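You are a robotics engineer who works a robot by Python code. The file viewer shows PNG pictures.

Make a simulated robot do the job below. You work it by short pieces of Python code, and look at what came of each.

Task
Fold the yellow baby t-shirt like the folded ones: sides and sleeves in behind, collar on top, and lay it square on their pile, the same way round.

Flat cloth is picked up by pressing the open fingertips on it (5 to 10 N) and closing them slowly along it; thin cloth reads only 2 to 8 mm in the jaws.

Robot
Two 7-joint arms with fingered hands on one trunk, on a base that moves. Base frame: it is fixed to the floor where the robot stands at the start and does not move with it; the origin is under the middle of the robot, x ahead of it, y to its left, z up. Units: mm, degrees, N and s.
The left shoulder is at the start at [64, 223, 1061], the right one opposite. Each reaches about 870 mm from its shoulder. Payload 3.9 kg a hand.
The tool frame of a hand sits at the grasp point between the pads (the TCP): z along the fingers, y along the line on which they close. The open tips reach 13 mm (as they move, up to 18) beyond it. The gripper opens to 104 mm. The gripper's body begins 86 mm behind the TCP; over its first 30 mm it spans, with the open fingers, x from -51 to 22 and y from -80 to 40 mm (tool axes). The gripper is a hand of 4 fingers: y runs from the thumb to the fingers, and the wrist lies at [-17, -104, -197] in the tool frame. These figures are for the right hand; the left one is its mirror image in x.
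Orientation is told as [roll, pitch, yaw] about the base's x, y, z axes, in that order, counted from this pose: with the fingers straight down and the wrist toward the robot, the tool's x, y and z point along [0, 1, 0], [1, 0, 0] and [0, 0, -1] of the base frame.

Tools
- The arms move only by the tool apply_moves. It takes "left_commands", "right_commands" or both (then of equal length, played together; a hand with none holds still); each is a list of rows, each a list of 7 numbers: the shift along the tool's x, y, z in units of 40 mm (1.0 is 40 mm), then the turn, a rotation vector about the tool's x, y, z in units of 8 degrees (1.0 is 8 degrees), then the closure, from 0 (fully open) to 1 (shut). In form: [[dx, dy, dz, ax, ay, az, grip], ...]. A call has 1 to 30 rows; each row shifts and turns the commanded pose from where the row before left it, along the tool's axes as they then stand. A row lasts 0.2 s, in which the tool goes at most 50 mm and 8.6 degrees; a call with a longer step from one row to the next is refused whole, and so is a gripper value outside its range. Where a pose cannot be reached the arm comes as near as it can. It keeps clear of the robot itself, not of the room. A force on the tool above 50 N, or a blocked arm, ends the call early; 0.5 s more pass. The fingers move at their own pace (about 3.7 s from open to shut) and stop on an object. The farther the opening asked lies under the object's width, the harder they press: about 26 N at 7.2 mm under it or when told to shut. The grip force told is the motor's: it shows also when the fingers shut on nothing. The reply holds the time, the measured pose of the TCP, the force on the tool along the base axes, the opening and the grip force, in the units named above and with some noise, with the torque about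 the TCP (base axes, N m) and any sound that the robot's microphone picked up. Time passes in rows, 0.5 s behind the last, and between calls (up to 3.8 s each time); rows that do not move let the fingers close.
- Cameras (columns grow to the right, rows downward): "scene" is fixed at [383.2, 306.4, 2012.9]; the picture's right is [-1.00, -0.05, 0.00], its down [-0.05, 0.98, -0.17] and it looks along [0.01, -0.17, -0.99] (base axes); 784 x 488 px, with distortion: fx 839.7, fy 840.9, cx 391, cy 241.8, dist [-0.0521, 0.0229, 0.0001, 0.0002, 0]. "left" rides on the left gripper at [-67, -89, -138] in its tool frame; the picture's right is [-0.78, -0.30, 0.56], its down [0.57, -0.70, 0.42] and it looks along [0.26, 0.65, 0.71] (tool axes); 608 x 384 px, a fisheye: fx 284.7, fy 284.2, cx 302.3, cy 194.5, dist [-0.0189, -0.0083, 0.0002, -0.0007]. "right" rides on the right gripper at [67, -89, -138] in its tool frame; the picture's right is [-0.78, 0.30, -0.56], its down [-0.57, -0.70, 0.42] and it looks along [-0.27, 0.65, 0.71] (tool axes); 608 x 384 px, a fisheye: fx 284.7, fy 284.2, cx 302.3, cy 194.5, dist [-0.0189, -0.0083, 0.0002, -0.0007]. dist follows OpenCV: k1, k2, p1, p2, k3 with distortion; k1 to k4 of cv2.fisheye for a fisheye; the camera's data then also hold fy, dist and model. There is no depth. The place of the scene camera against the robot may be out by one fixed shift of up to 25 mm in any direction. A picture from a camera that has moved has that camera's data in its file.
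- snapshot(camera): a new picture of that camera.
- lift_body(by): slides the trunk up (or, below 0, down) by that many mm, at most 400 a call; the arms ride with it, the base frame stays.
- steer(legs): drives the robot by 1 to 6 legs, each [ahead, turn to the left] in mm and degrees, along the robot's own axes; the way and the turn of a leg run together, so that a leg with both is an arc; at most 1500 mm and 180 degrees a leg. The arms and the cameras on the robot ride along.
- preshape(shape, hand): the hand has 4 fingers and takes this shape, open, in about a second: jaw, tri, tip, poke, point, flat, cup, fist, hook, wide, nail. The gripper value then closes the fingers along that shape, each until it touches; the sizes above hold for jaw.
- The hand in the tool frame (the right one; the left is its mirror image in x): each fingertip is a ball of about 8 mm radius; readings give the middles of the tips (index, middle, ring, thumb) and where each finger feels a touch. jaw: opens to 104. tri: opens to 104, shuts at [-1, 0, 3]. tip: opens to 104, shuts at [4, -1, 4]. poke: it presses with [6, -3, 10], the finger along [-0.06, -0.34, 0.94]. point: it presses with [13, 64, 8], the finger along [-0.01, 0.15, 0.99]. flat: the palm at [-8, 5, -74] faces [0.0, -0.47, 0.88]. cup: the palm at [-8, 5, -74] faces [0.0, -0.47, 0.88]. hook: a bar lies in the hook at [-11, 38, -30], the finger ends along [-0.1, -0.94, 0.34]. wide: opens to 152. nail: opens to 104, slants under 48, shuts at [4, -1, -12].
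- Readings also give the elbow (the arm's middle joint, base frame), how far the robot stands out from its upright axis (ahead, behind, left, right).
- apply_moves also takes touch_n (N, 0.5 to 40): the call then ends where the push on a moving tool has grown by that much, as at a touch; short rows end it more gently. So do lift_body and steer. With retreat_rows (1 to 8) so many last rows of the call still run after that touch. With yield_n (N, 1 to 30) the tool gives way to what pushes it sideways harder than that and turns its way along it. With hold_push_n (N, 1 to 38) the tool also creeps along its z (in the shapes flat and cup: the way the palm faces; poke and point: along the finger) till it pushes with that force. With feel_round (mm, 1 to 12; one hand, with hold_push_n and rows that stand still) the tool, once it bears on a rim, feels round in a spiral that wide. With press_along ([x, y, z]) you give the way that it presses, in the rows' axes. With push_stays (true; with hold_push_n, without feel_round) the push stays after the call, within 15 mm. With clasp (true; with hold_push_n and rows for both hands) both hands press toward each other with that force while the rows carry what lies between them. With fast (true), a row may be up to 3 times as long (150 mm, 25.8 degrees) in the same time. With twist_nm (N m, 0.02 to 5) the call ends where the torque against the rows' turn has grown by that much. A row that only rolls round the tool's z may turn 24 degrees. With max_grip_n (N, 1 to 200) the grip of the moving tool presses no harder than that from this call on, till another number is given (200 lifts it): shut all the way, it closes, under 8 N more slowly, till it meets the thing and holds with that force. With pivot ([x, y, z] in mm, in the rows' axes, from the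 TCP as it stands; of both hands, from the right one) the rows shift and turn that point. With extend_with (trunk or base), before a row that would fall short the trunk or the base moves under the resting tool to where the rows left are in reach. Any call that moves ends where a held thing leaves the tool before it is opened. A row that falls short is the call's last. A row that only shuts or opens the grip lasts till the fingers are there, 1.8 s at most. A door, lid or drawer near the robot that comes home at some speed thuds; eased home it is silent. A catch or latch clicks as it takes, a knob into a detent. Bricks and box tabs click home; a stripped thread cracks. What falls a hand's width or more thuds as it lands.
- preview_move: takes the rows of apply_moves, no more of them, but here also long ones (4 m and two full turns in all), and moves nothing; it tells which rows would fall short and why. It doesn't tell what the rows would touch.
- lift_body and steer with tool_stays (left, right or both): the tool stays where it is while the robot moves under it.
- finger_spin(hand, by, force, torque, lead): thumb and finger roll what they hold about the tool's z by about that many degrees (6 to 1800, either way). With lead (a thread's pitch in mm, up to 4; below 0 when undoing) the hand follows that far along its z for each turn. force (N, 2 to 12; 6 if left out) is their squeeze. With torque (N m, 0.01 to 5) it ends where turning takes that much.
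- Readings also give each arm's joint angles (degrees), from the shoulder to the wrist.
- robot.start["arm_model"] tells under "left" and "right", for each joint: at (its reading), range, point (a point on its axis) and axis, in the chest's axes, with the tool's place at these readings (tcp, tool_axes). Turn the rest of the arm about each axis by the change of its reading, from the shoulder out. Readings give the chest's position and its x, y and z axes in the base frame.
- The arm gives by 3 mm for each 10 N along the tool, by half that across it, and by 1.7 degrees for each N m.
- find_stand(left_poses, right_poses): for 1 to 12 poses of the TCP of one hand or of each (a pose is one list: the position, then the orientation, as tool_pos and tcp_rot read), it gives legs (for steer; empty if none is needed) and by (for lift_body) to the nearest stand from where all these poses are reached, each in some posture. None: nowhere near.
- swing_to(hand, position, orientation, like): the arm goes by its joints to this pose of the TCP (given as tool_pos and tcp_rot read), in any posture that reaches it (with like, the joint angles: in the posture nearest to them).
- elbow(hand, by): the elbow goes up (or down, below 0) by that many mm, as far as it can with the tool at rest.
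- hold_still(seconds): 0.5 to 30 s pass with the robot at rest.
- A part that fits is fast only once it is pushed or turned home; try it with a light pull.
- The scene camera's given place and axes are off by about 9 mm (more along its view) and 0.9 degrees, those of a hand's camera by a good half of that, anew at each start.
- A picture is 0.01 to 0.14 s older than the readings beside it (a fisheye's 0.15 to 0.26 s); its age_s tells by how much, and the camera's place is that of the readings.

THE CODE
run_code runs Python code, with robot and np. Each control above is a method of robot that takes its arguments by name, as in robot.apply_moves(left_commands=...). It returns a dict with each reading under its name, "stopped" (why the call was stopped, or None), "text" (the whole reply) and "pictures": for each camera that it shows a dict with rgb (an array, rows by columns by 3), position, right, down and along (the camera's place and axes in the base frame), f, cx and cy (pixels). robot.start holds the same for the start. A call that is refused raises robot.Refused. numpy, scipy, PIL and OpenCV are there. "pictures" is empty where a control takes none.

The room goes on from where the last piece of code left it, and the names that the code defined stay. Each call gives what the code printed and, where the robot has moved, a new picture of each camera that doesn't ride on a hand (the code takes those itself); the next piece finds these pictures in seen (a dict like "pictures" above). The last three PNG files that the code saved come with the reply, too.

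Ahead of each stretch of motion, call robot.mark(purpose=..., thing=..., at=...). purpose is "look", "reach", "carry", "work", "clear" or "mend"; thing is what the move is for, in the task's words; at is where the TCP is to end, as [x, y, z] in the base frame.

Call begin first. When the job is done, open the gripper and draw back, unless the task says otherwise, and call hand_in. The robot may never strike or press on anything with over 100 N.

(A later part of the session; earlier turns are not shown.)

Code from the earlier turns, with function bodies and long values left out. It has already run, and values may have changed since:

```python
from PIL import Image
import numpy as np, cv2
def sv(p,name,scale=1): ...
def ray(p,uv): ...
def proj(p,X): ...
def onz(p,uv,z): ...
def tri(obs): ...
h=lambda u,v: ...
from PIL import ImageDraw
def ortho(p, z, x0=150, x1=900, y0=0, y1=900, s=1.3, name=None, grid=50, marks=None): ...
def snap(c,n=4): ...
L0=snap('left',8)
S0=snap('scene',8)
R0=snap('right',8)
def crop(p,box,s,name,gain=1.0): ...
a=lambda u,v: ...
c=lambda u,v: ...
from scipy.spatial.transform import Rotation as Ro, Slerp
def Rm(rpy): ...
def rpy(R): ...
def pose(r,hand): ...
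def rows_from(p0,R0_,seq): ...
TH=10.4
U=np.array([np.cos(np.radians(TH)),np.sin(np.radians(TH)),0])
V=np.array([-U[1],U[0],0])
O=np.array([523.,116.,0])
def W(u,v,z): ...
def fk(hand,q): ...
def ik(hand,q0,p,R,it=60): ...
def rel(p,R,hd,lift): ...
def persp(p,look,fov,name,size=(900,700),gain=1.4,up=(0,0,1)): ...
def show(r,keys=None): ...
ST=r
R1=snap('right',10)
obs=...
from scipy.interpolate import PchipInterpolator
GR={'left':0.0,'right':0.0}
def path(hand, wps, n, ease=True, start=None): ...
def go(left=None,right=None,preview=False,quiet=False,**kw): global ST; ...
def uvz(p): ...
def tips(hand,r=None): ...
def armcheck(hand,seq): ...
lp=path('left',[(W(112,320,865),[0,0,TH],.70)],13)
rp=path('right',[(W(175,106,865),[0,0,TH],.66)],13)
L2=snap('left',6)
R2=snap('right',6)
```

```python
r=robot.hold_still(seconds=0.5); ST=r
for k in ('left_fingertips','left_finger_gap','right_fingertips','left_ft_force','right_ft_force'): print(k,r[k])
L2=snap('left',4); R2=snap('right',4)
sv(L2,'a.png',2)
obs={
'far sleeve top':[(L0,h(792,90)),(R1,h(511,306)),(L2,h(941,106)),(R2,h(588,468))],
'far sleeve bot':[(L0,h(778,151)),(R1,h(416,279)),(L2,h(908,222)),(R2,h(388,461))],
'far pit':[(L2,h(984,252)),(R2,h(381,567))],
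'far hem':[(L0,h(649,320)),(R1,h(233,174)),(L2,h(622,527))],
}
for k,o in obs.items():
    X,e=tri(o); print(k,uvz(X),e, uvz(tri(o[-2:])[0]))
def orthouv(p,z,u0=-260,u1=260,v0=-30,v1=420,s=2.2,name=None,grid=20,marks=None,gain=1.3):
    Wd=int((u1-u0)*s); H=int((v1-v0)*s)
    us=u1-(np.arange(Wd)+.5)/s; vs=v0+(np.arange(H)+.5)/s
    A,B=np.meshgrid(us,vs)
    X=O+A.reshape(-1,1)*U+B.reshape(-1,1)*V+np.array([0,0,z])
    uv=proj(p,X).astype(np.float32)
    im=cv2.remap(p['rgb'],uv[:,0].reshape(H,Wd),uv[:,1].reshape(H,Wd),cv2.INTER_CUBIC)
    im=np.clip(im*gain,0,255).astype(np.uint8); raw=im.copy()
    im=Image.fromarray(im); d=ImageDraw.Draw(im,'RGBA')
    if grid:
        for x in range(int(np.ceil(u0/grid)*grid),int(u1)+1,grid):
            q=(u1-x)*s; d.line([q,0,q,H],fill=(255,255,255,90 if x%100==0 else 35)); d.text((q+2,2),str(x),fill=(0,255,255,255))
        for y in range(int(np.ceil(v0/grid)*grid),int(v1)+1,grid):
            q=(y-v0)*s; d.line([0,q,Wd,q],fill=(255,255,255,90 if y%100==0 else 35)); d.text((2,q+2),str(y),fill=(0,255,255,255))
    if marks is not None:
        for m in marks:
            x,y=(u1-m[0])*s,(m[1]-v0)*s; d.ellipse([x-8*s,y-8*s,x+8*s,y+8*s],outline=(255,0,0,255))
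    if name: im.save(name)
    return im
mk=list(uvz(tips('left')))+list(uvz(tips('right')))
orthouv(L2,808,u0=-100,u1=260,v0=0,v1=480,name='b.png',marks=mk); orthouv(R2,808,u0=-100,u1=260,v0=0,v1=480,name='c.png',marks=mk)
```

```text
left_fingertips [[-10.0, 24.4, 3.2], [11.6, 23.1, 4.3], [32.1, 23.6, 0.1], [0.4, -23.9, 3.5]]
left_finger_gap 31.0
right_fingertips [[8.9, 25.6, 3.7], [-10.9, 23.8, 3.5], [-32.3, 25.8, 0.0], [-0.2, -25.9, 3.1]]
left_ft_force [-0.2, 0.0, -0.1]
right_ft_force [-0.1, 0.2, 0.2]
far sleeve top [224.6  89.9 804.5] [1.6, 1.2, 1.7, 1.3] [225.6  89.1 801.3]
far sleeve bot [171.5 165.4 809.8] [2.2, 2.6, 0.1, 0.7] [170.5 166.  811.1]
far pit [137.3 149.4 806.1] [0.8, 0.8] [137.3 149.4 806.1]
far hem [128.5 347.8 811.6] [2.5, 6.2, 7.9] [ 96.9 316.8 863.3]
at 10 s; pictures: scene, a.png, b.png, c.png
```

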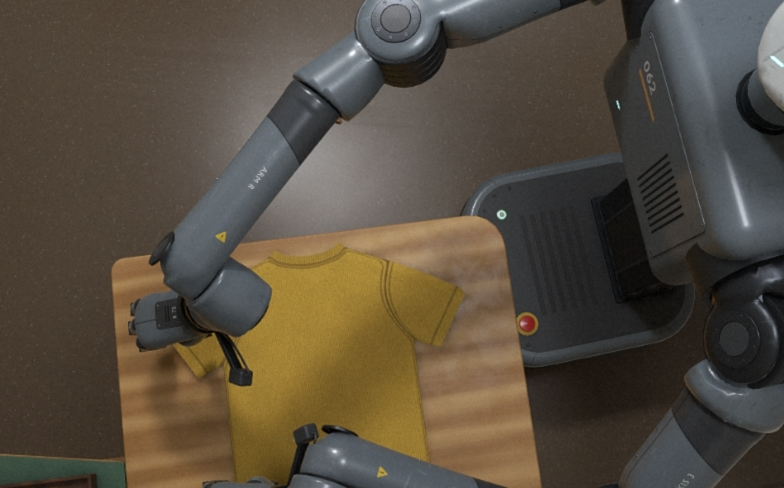

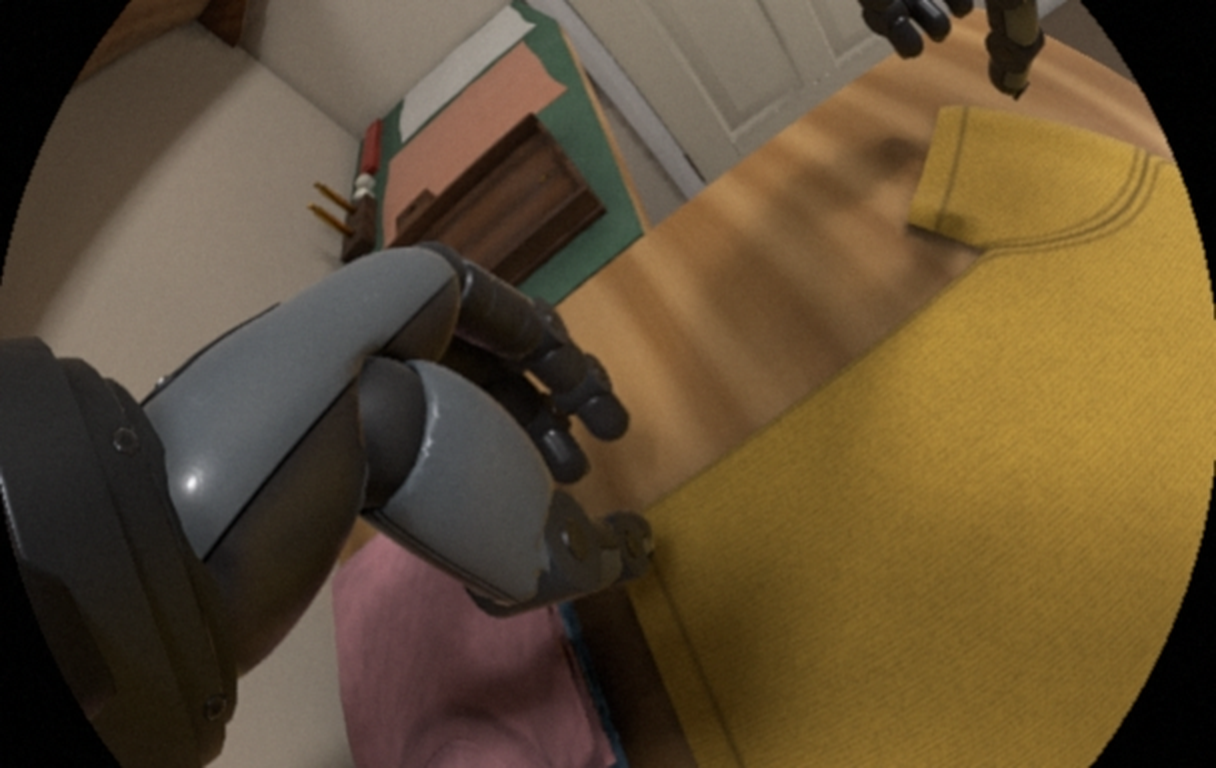

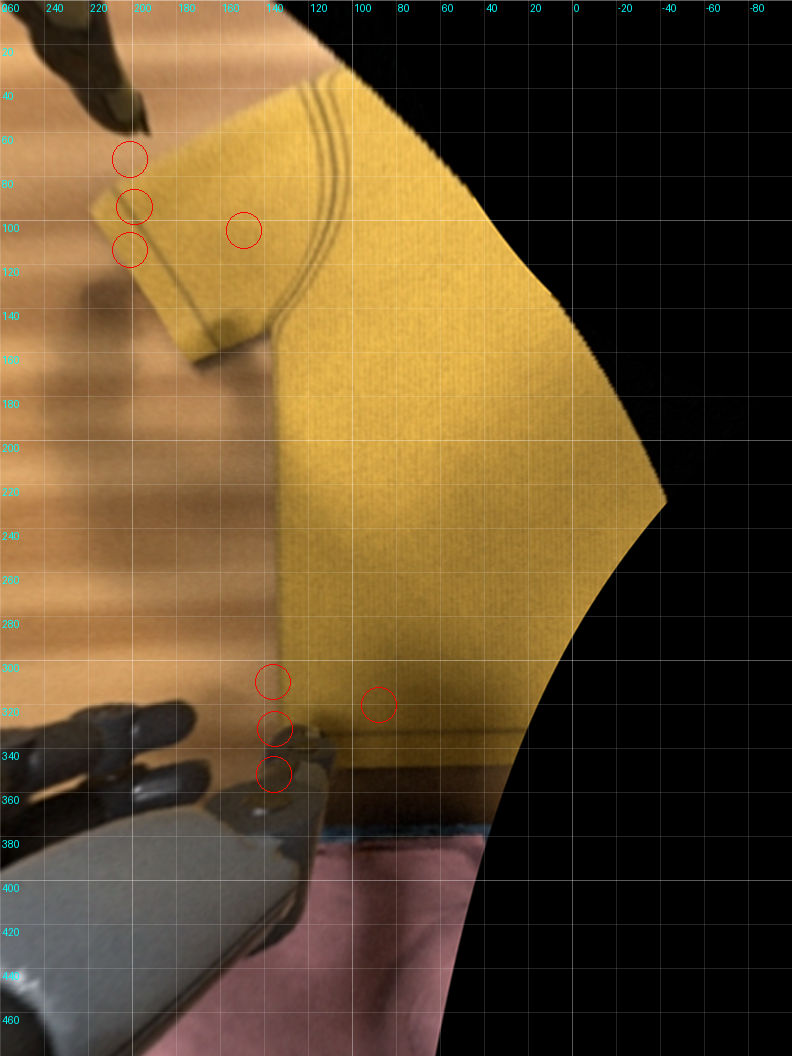

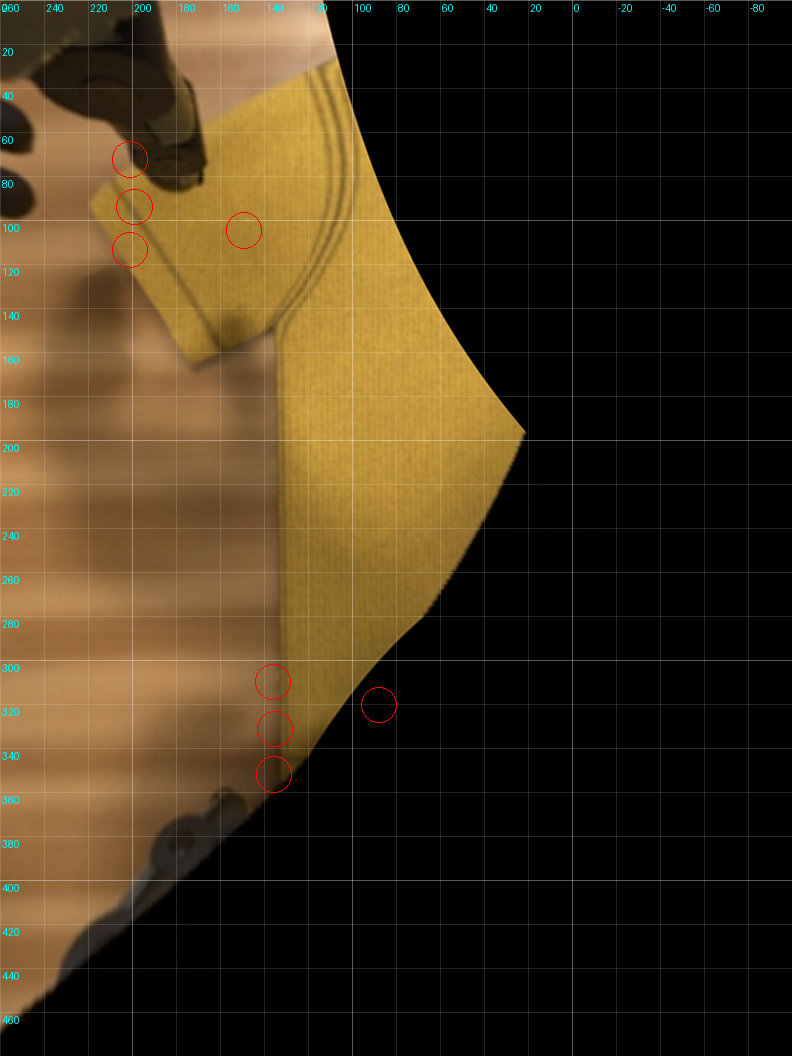

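```python
lp=path('left',[(W(111,318,808),[0,0,TH],.70)],11,ease=False)
rp=path('right',[(W(172,107,808),[0,0,TH],.66)],11,ease=False)
r=go(lp,rp,touch_n=2.5)
print(uvz(tips('left')),uvz(tips('right')))
```

```text
time: 12.8
left_tool_pos: [575.2, 449.3, 814.7]
left_tcp_rot: [0.0, 0.2, 10.6]
left_ft_force: [0.2, 0.0, 1.0]
left_wrist_torque: [0.02, 0.04, 0.0]
left_finger_gap: 31.7
left_grasp_force: 0.0
left_shape: jaw
left_fingertips: [[-8.8, 23.2, 3.8], [11.6, 23.1, 4.3], [32.1, 23.6, 0.1], [0.4, -25.5, 3.2]]
left_joint angles: [28.5, 43.8, -28.5, 89.1, 35.7, -61.5, 27.2]
left_elbow: [120.9, 444.1, 984.0]
right_tool_pos: [672.5, 252.4, 814.9]
right_tcp_rot: [0.0, -0.1, 10.6]
right_ft_force: [0.2, 0.4, 0.7]
right_wrist_torque: [-0.05, 0.04, -0.03]
right_finger_gap: 34.6
right_grasp_force: 0.1
right_shape: jaw
right_fingertips: [[8.9, 25.6, 3.7], [-10.9, 23.8, 3.5], [-32.3, 25.8, 0.0], [-0.2, -25.9, 3.1]]
right_joint angles: [78.9, 7.6, -72.5, 31.9, -128.8, 54.6, -125.1]
right_elbow: [395.1, -60.9, 1106.9]
left joints allow a turn about the tool's z of: [80.0, -50.0]
right joints allow a turn about the tool's z of: [20.0, -30.0]
robot x, y, heading: [-4.8, 0.7, 14.6]
stands out: [780.0, 240.0, 480.0, 290.0]
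chest position: [-0.6, -0.0, 1157.2]
stopped in row 11 (left hand): the force on the tool changed by as much as was asked; the commanded pose now lies on the row's line, as far along as the tool got
[[134.7 309.7 810.8]
 [134.6 330.1 810.3]
 [135.  350.6 814.5]
 [ 86.  318.7 811.6]] [[197.2 116.2 811.2]
 [195.5  96.4 811.4]
 [197.6  75.  814.9]
 [145.8 106.9 811.8]]
at 13 s; pictures: scene
```

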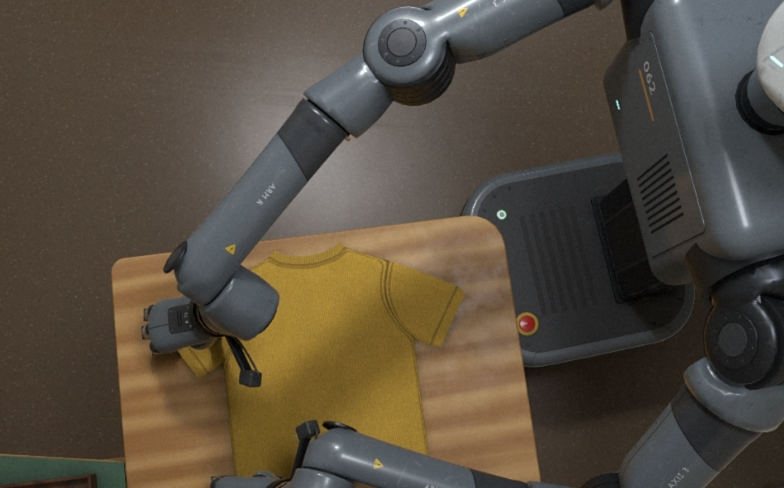

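```python
La=snap('left',2); Ra=snap('right',2)
def pinch_rows(g0,n=9,shift=-0.5,pre=4,post=3,endgap=3):
    gap0=104*(1-g0)
    rows=[[0,0,0,0,0,0,g0] for _ in range(pre)]
    for i in range(1,n+1):
        rows.append([0,shift*(gap0-endgap)/n/40,0,0,0,0,g0+(1-g0)*i/n])
    rows+=[[0,0,0,0,0,0,1.0] for _ in range(post)]
    return rows
robot.mark(purpose='work',thing='pinch the far side and sleeve of the yellow baby t-shirt',at=[float(x) for x in W(156,107,813)])
r=robot.apply_moves(left_commands=pinch_rows(.70),right_commands=pinch_rows(.66),hold_push_n=7); ST=r; GR={'left':1.0,'right':1.0}; show(r)
Lb=snap('left',3); Rb=snap('right',3)
def side(ims,name,s=2,gain=1.4):
    a=np.concatenate([np.clip(i*gain,0,255).astype(np.uint8) for i in ims],1)
    Image.fromarray(a).resize((int(a.shape[1]*s),int(a.shape[0]*s)),Image.BICUBIC).save(name)
side([La['rgb'][150:384,220:440],Lb['rgb'][150:384,220:440]],'a.png',3.3,1.6)
side([Ra['rgb'][150:384,168:388],Rb['rgb'][150:384,168:388]],'b.png',3.3,1.6)
print(uvz(tips('left')),uvz(tips('right')))
```

```text
time: 16.5
left_tool_pos: [561.9, 445.2, 813.6]
left_tcp_rot: [-0.1, -0.5, 10.5]
left_ft_force: [2.5, -0.4, 8.0]
left_mean force: [2.34, -0.22, 7.76]
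left_wrist_torque: [-0.01, -0.12, 0.03]
left_finger_gap: 4.0
left_grasp_force: 26.3
left_shape: jaw
left_fingertips: [[-8.4, 9.9, 4.4], [10.2, 9.4, 2.7], [30.3, 4.6, 0.5], [-1.4, -2.6, 0.3]]
left_touch: [[-11.9, 11.5, 12.1], -, -, -]
left_joint angles: [25.6, 44.8, -27.6, 92.6, 34.6, -61.2, 28.2]
left_elbow: [106.0, 446.9, 979.9]
right_tool_pos: [657.5, 249.7, 813.1]
right_tcp_rot: [0.4, -0.4, 10.5]
right_ft_force: [1.6, 0.5, 7.9]
right_mean force: [1.75, 0.6, 7.82]
right_wrist_torque: [0.05, -0.09, 0.0]
right_finger_gap: 5.0
right_grasp_force: 25.4
right_shape: jaw
right_fingertips: [[7.8, 10.8, 3.7], [-10.1, 10.0, 3.1], [-29.6, 5.0, 1.0], [1.3, 0.1, -1.0]]
right_joint angles: [78.1, 10.8, -74.6, 39.6, -130.0, 56.3, -120.0]
right_elbow: [402.0, -76.0, 1107.1]
left joints allow a turn about the tool's z of: [90.0, -50.0]
right joints allow a turn about the tool's z of: [20.0, -30.0]
robot x, y, heading: [-4.8, 0.7, 14.6]
stands out: [750.0, 240.0, 480.0, 290.0]
chest position: [-1.7, -1.3, 1157.2]
[[107.6 308.4 809.3]
 [107.1 327.  811. ]
 [102.2 347.1 813.1]
 [ 95.1 315.4 813.3]] [[167.2 115.1 809.5]
 [166.5  97.2 810. ]
 [161.5  77.6 811.9]
 [156.5 108.5 814.1]]
at 17 s; pictures: scene, a.png, b.png
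```

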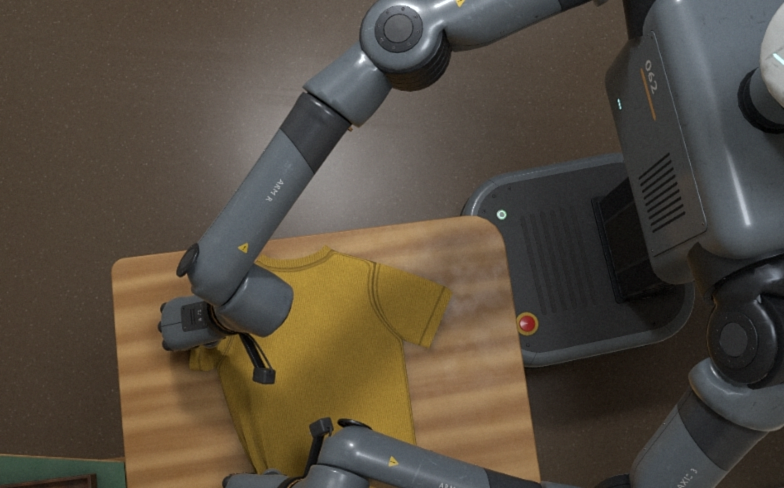

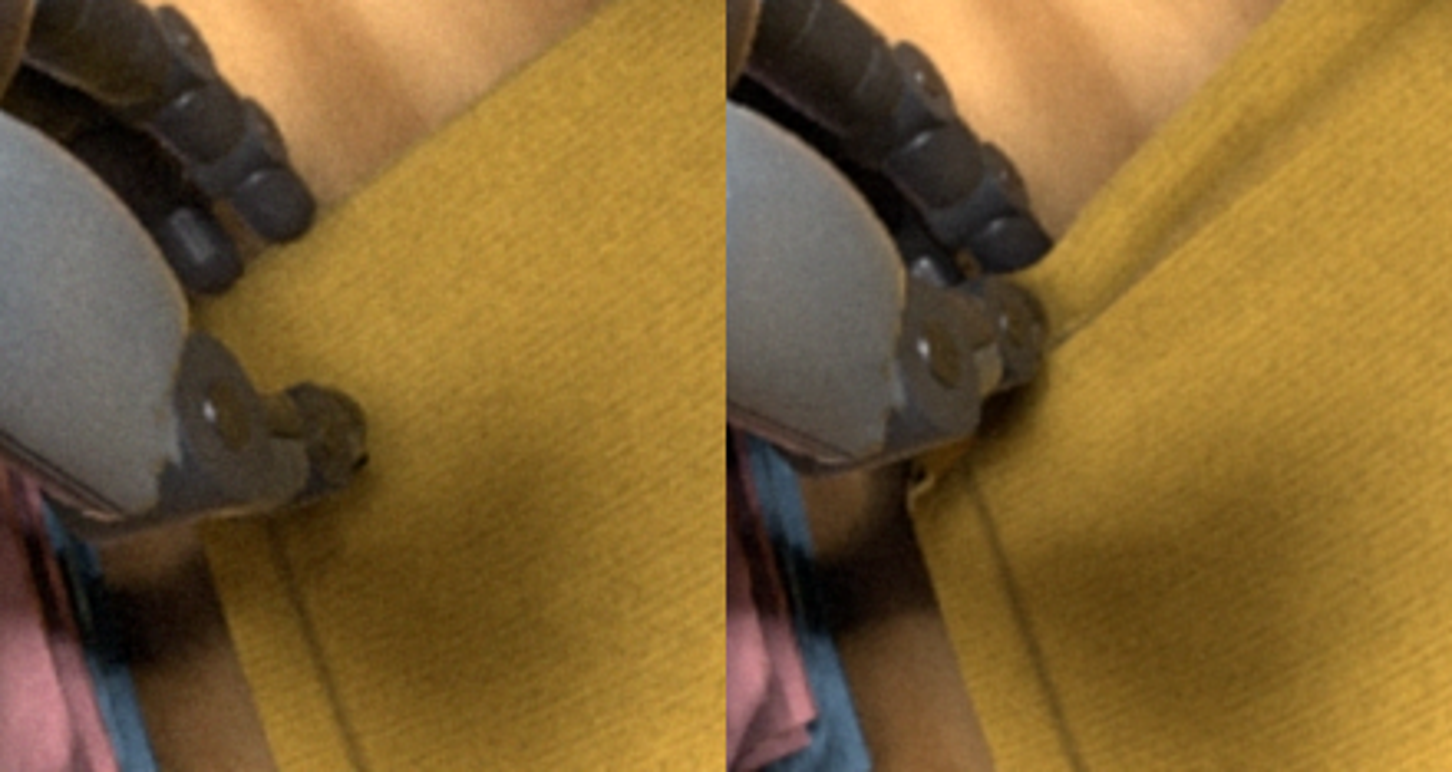

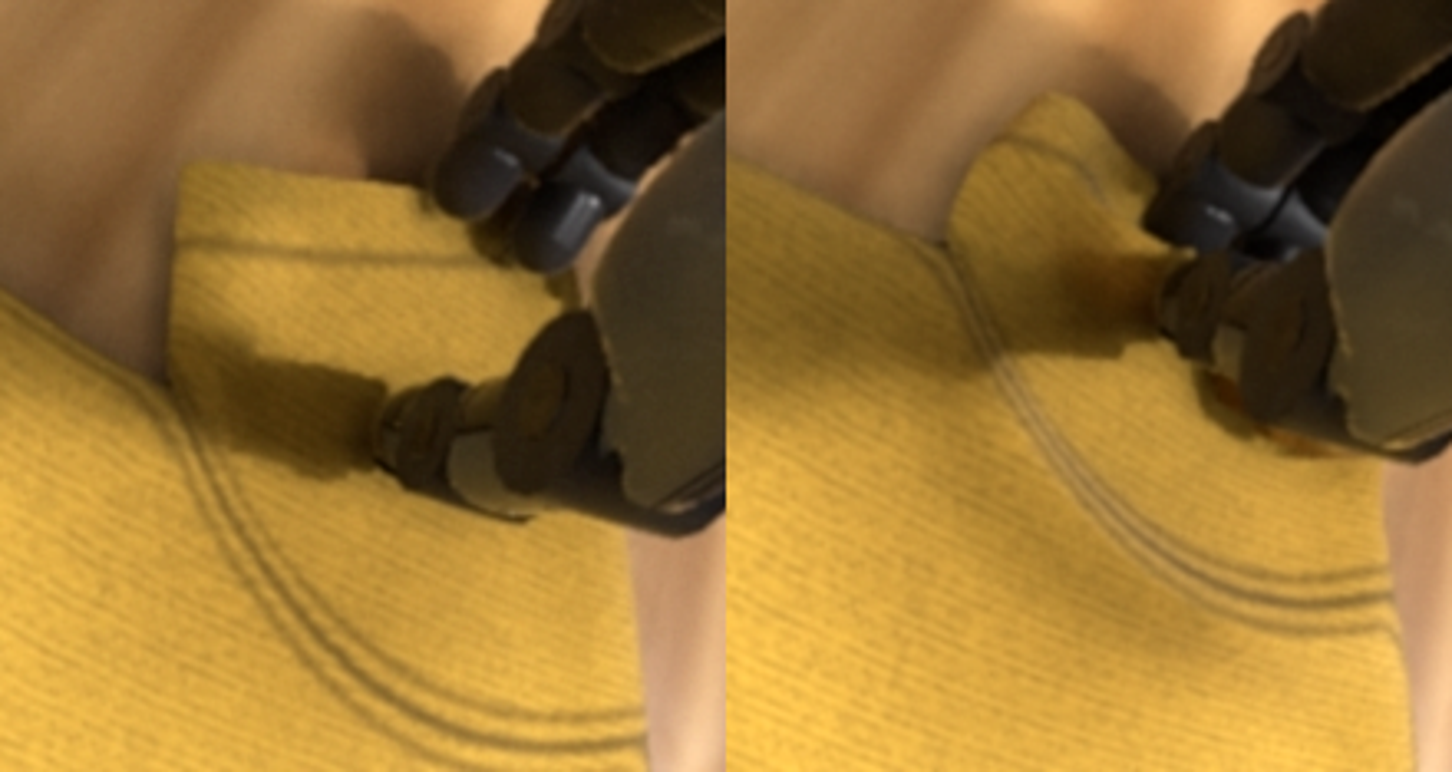

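```python
ZT=802
s0={'far sleeve top':h(325,660),'far sleeve bot':h(400,759),'far pit':h(447,729),'near sleeve top':h(929,585),'near sleeve bot':h(883,693),'near pit':h(830,681),'collar far':h(549,501),'collar near':h(682,488)}
for k,v in s0.items(): print(k,uvz(onz(S0,v,ZT))[0])
print('L2',uvz(onz(L2,[h(941,106),h(908,222),h(984,252)],ZT))); print('R2',uvz(onz(R2,[h(588,468),h(388,461),h(381,567)],ZT)))
print('R1',uvz(onz(R1,[h(511,306),h(416,279),h(128,627),h(175,597),h(497,524),h(438,629),h(233,174),h(0,377)],ZT)))
print('L0',uvz(onz(L0,[h(792,90),h(778,151),h(1135,369),h(1105,315),h(988,88),h(1085,128),h(649,320),h(888,573)],ZT)))
```

```text
far sleeve top [214.9  96.1 802. ]
far sleeve bot [167.4 173.1 802. ]
far pit [131.8 156.1 802. ]
near sleeve top [-224.8   97.2  802. ]
near sleeve bot [-181.2  169.9  802. ]
near pit [-144.6  156.6  802. ]
collar far [ 42.    1.2 802. ]
collar near [-55.6   3.9 802. ]
L2 [[225.4  89.9 802. ]
 [177.5 161.9 802. ]
 [140.4 147.8 802. ]]
R2 [[224.8  89.2 802. ]
 [174.5 165.7 802. ]
 [137.7 148.4 802. ]]
R1 [[ 228.3   89.3  802. ]
 [ 181.2  167.6  802. ]
 [-174.9  162.   802. ]
 [-136.3  147.7  802. ]
 [  49.5   -3.9  802. ]
 [ -43.2   -5.4  802. ]
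 [ 136.5  362.4  802. ]
 [-132.2  357.4  802. ]]
L0 [[ 230.4   86.4  802. ]
 [ 177.4  161.1  802. ]
 [-166.   154.5  802. ]
 [-129.9  137.5  802. ]
 [  57.    -6.2  802. ]
 [ -39.9  -11.2  802. ]
 [ 136.6  350.   802. ]
 [-131.   345.5  802. ]]
at 17 s; pictures: none, as the robot has not moved
```

```python
SOFF=8*U-7.5*V
def scene(n=4):
    p=snap('scene',n); p['position']=p['position']+SOFF; return p
S1=scene()
mk=list(uvz(tips('left')))+list(uvz(tips('right')))
orthouv(S1,ZT,name='a.png',marks=mk,v1=360)
orthouv(Lb,ZT,u0=-160,u1=260,v0=0,v1=480,name='b.png',marks=mk)
```

```text
at 17 s; pictures: a.png, b.png
```

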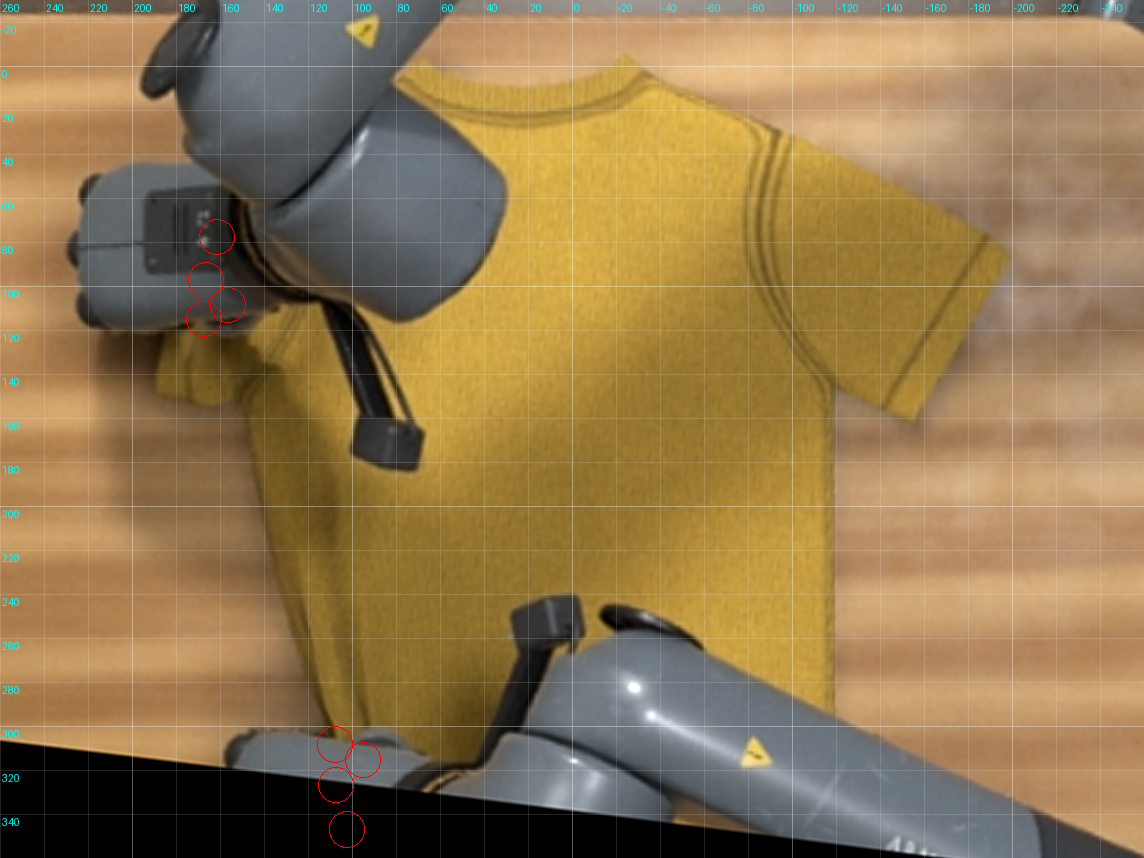

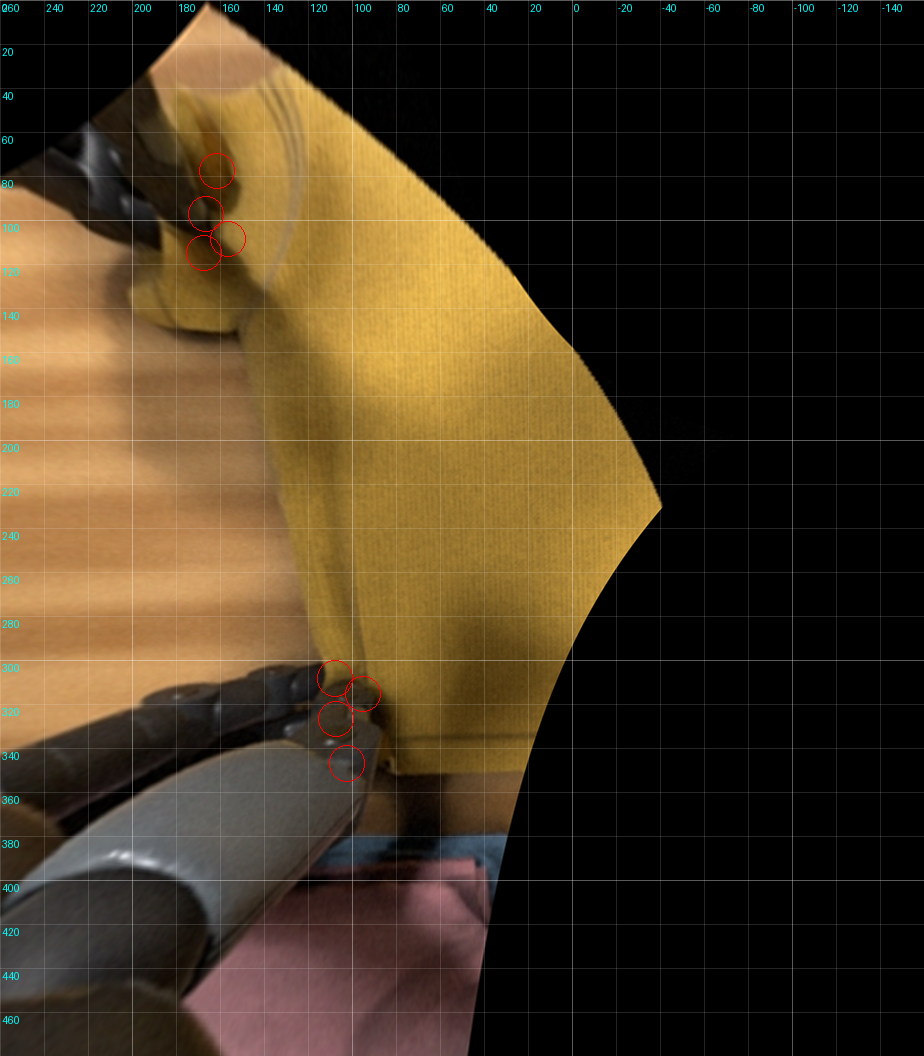

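```python
robot.mark(purpose='work',thing='fold the far side and sleeve of the yellow baby t-shirt in',at=[float(x) for x in W(20,106,828)])
lp=path('left',[(W(95,317,828),[0,-6,TH],1),(W(82,317,840),[0,-16,TH],1)],9)
rp=path('right',[(W(143,106,845),[0,-6,TH],1),(W(88,106,874),[0,-16,TH],1)],9)
r=go(lp,rp)
La=snap('left',3); Ra=snap('right',3)
sv(La,'a.png',2); sv(Ra,'b.png',2)
```

```text
time: 18.8
left_tool_pos: [545.5, 443.5, 834.5]
left_tcp_rot: [0.0, -15.3, 10.4]
left_ft_force: [0.2, -0.3, 0.2]
left_wrist_torque: [0.02, 0.06, 0.02]
left_finger_gap: 3.2
left_grasp_force: 26.3
left_shape: jaw
left_fingertips: [[-8.4, 9.9, 4.4], [10.2, 9.4, 2.7], [29.9, 1.9, -1.2], [-1.4, -2.6, 0.3]]
left_joint angles: [12.2, 45.6, -22.2, 104.2, 20.6, -48.8, 34.1]
left_elbow: [45.0, 444.2, 959.1]
right_tool_pos: [591.0, 235.7, 869.9]
right_tcp_rot: [-0.3, -15.5, 10.7]
right_ft_force: [0.1, 0.4, 0.0]
right_wrist_torque: [-0.03, 0.02, -0.03]
right_finger_gap: 4.0
right_grasp_force: 25.6
right_shape: jaw
right_fingertips: [[7.8, 10.8, 3.7], [-10.1, 10.0, 3.1], [-30.2, 4.2, -0.2], [0.0, -0.2, -1.3]]
right_joint angles: [83.8, 24.8, -83.4, 79.8, -145.8, 71.4, -89.7]
right_elbow: [426.1, -131.0, 1151.0]
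left joints allow a turn about the tool's z of: [200.0, -40.0]
right joints allow a turn about the tool's z of: [80.0, -50.0]
robot x, y, heading: [-4.8, 0.7, 14.6]
stands out: [680.0, 240.0, 500.0, 300.0]
chest position: [-0.3, -0.2, 1157.3]
at 19 s; pictures: scene, a.png, b.png
```

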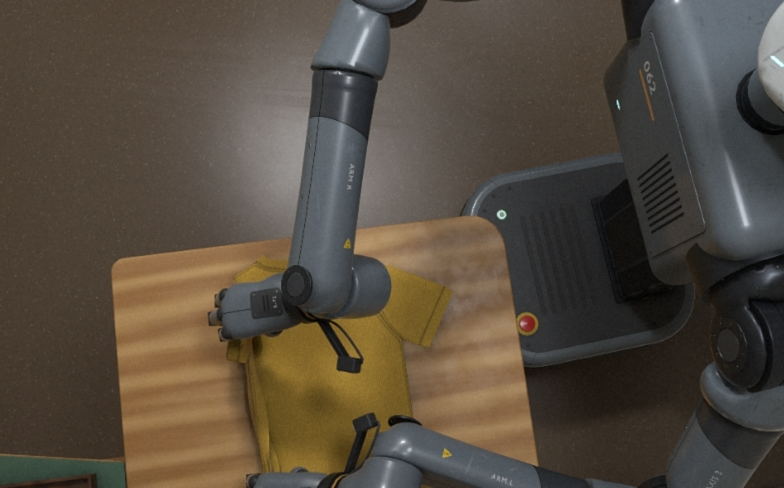

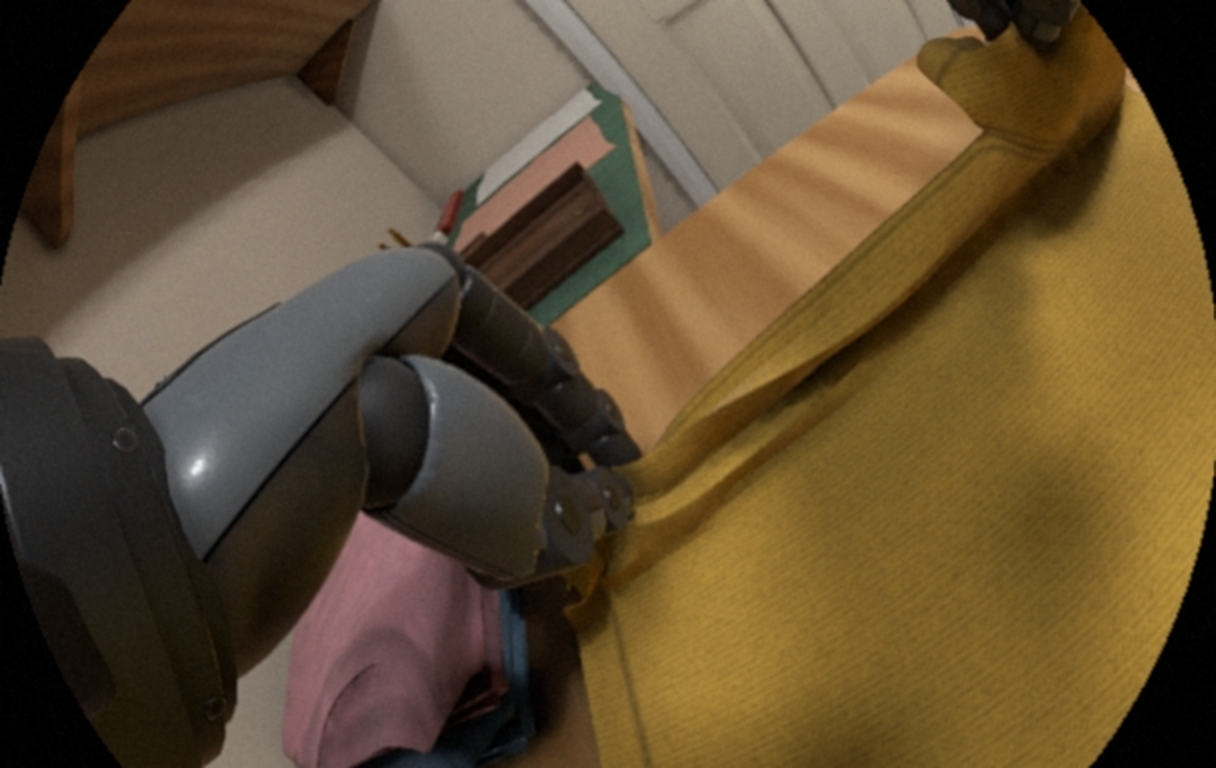

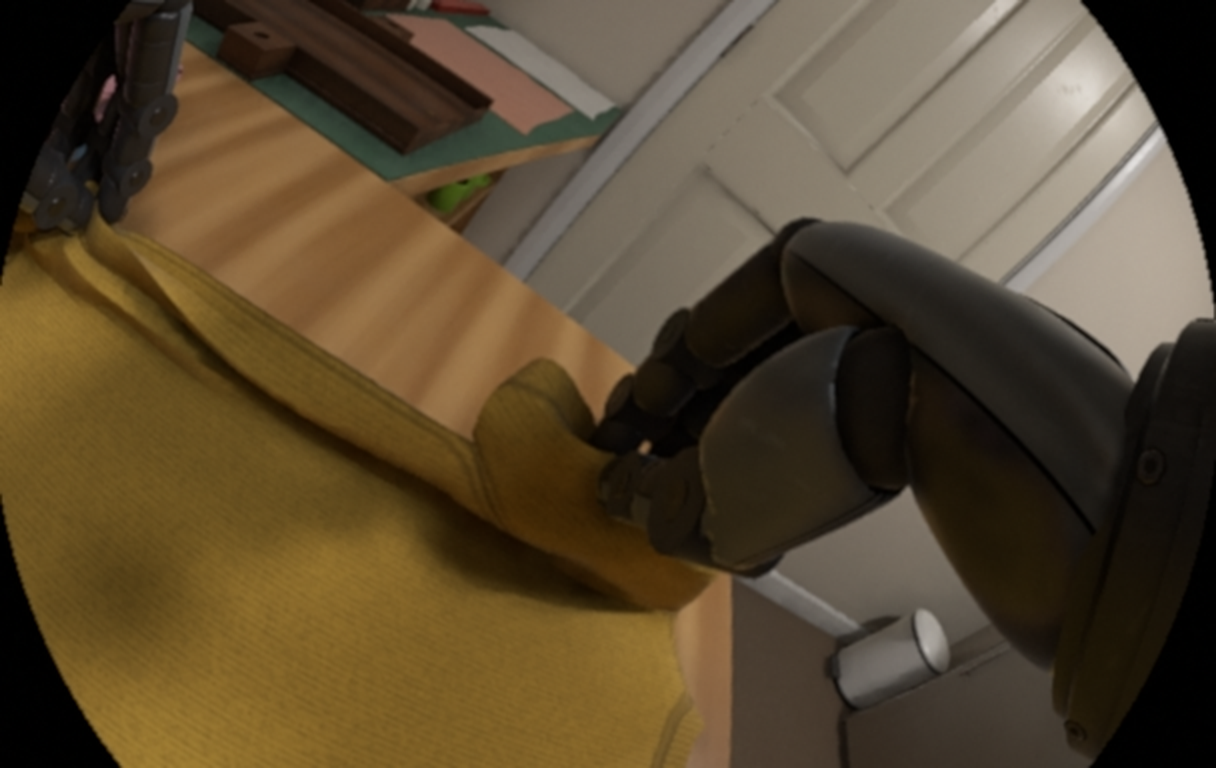

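```python
lp=path('left',[(W(66,317,836),[0,-24,TH],1),(W(50,317,828),[0,-32,TH],1)],8)
rp=path('right',[(W(48,106,862),[0,-24,TH],1),(W(18,106,834),[0,-32,TH],1)],8)
r=go(lp,rp)
La=snap('left',3); Ra=snap('right',3); S1=scene()
sv(La,'a.png',2); sv(Ra,'b.png',2)
mk=list(uvz(tips('left')))+list(uvz(tips('right')))
orthouv(S1,ZT,name='c.png',marks=mk,v1=360)
```

```text
time: 21.0
left_tool_pos: [514.6, 437.3, 827.3]
left_tcp_rot: [0.4, -31.8, 10.2]
left_ft_force: [0.3, -0.1, 0.2]
left_wrist_torque: [-0.01, 0.08, -0.01]
left_finger_gap: 3.2
left_grasp_force: 26.1
left_shape: jaw
left_fingertips: [[-8.4, 9.9, 4.4], [10.2, 9.4, 2.7], [29.9, 1.9, -1.2], [0.0, -1.2, -0.3]]
left_joint angles: [-4.2, 35.8, -15.4, 108.0, -2.1, -28.9, 37.7]
left_elbow: [-22.9, 393.2, 915.7]
right_tool_pos: [521.0, 224.7, 833.5]
right_tcp_rot: [0.3, -32.1, 10.1]
right_ft_force: [0.3, 0.1, 0.3]
right_wrist_torque: [-0.01, 0.06, 0.0]
right_finger_gap: 1.1
right_grasp_force: 25.3
right_shape: jaw
right_fingertips: [[8.5, 10.2, 4.0], [-11.1, 9.0, 3.9], [-30.2, 2.2, 0.4], [0.5, -0.3, 0.3]]
right_joint angles: [90.0, 16.4, -101.8, 92.6, -159.6, 86.7, -59.9]
right_elbow: [414.0, -85.0, 1160.0]
left joints allow a turn about the tool's z of: [320.0, -20.0]
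right joints allow a turn about the tool's z of: [290.0, -130.0]
robot x, y, heading: [-4.8, 0.7, 14.6]
stands out: [640.0, 240.0, 460.0, 290.0]
chest position: [-0.0, 0.1, 1156.1]
at 21 s; pictures: scene, a.png, b.png, c.png
```

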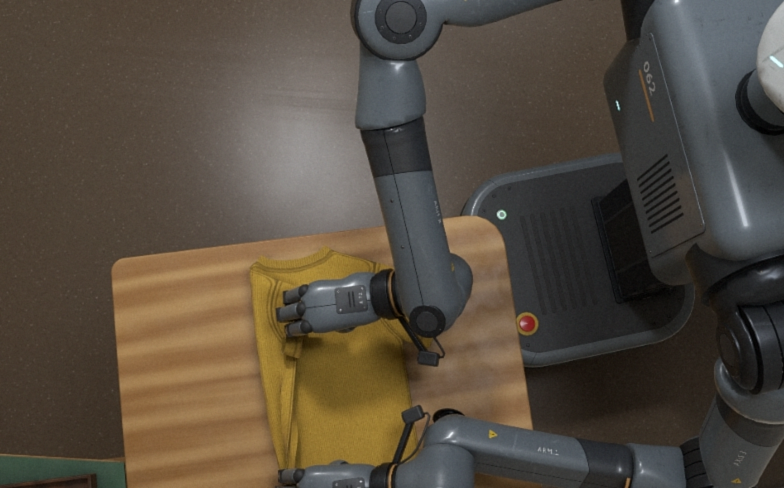

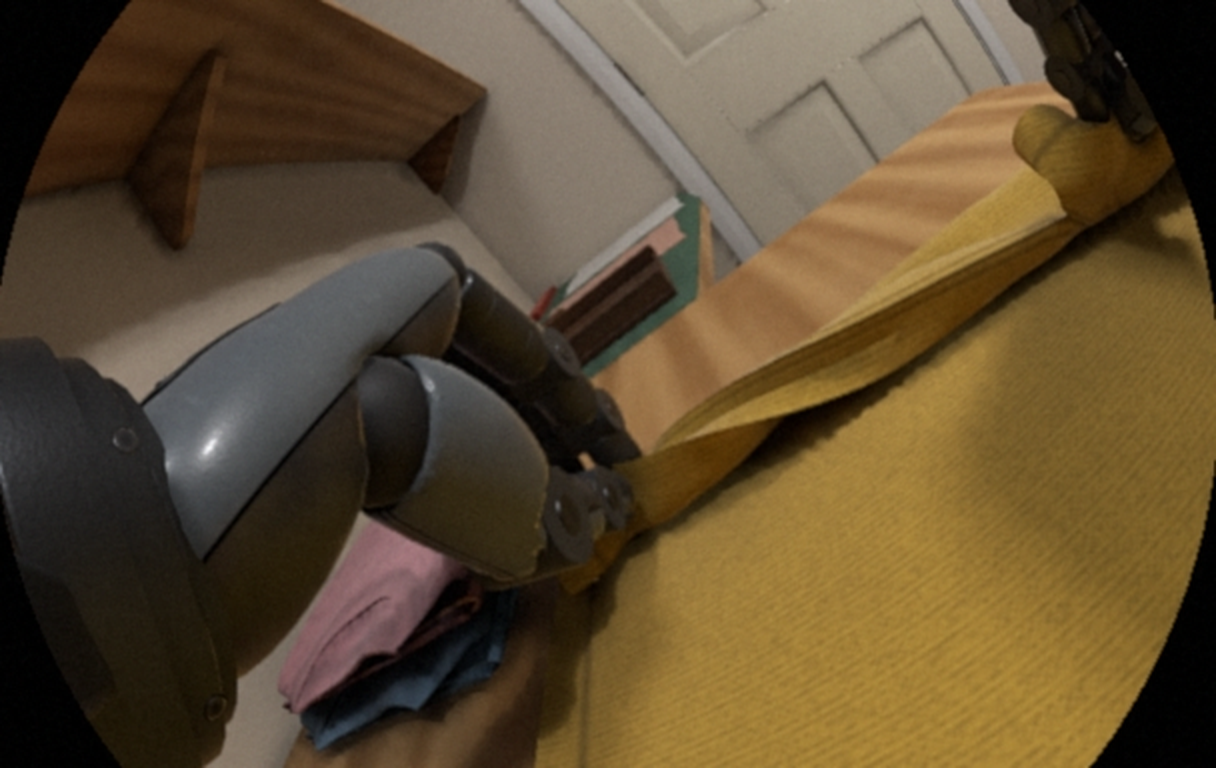

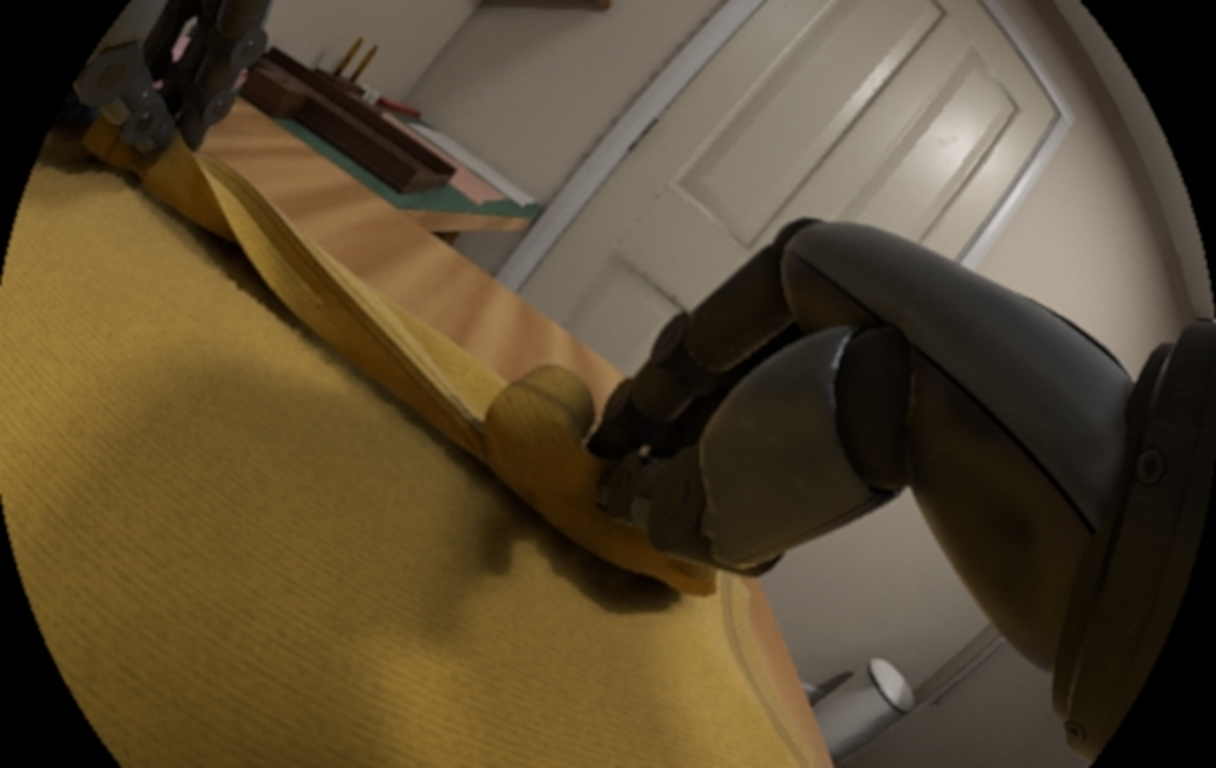

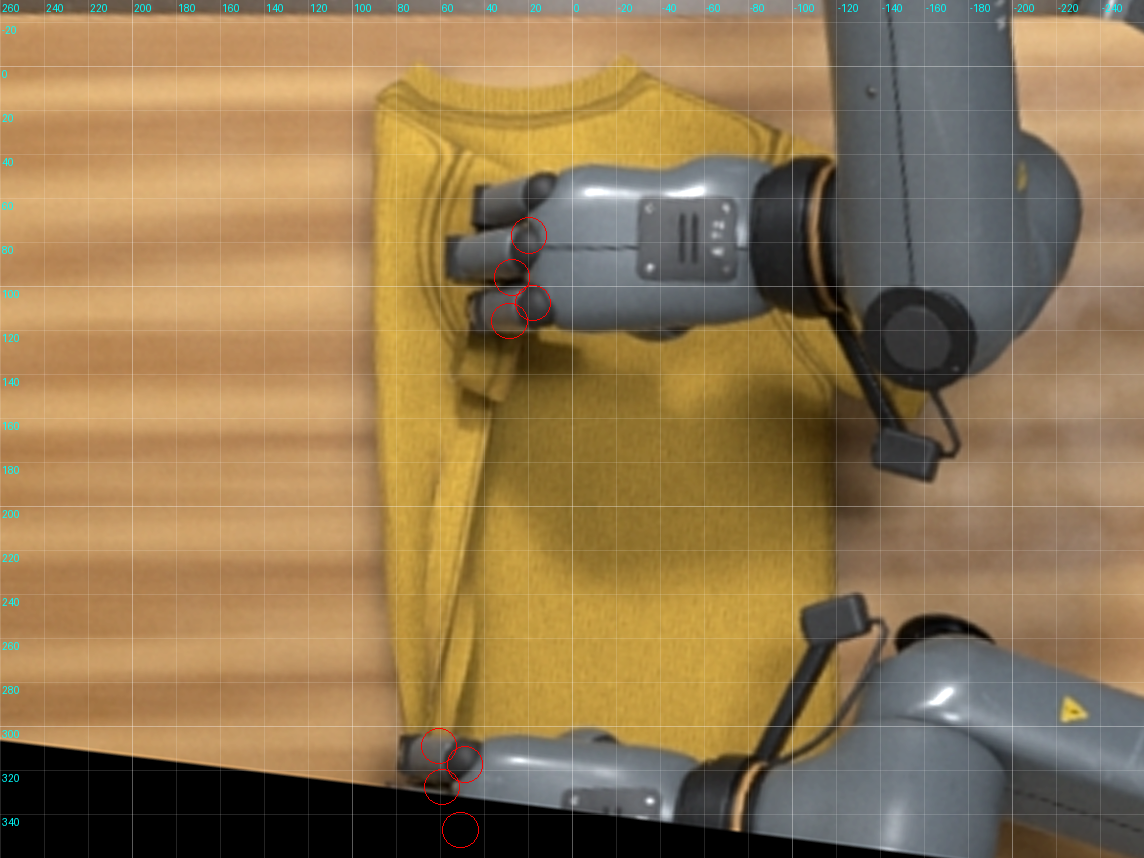

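```python
lp=path('left',[(W(60,317,820),[0,-32,TH],1)],3)
rp=path('right',[(W(15,106,823),[0,-32,TH],1)],3)
for g in (0.93,0.86,0.79,0.72,0.72):
    lp.append((W(60,317,820+(1-g)*22),Rm([0,-32,TH]),g)); rp.append((W(15,106,823+(1-g)*12),Rm([0,-32,TH]),g))
r=go(lp,rp)
La=snap('left',3); Ra=snap('right',3); S1=scene()
sv(La,'a.png',2); sv(Ra,'b.png',2)
mk=list(uvz(tips('left')))+list(uvz(tips('right')))
orthouv(S1,ZT,name='c.png',marks=mk,v1=360)
```

```text
time: 23.1
left_tool_pos: [525.1, 437.9, 827.3]
left_tcp_rot: [-0.3, -32.3, 10.5]
left_ft_force: [0.7, 0.1, 2.2]
left_wrist_torque: [0.01, 0.02, 0.0]
left_finger_gap: 29.9
left_grasp_force: 0.0
left_shape: jaw
left_fingertips: [[-9.3, 21.8, 4.4], [10.6, 21.8, 3.8], [31.3, 22.1, -0.3], [-0.2, -23.8, 2.3]]
left_joint angles: [-2.4, 34.8, -15.7, 105.6, -2.1, -27.9, 37.7]
left_elbow: [-12.9, 391.0, 916.1]
right_tool_pos: [519.1, 222.4, 825.9]
right_tcp_rot: [-0.3, -31.9, 10.4]
right_ft_force: [0.2, 0.0, 0.2]
right_wrist_torque: [0.0, 0.02, -0.01]
right_finger_gap: 28.8
right_grasp_force: 0.0
right_shape: jaw
right_fingertips: [[9.8, 22.5, 3.4], [-10.0, 23.3, 2.7], [-30.3, 22.5, 0.2], [0.1, -22.8, 3.5]]
right_joint angles: [95.9, 12.2, -108.8, 90.5, -153.3, 84.1, -53.4]
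right_elbow: [402.9, -60.0, 1184.0]
left joints allow a turn about the tool's z of: [320.0, -20.0]
right joints allow a turn about the tool's z of: [290.0, -50.0]
robot x, y, heading: [-4.8, 0.7, 14.6]
stands out: [660.0, 240.0, 460.0, 290.0]
chest position: [-0.5, -0.1, 1158.5]
at 23 s; pictures: scene, a.png, b.png, c.png
```

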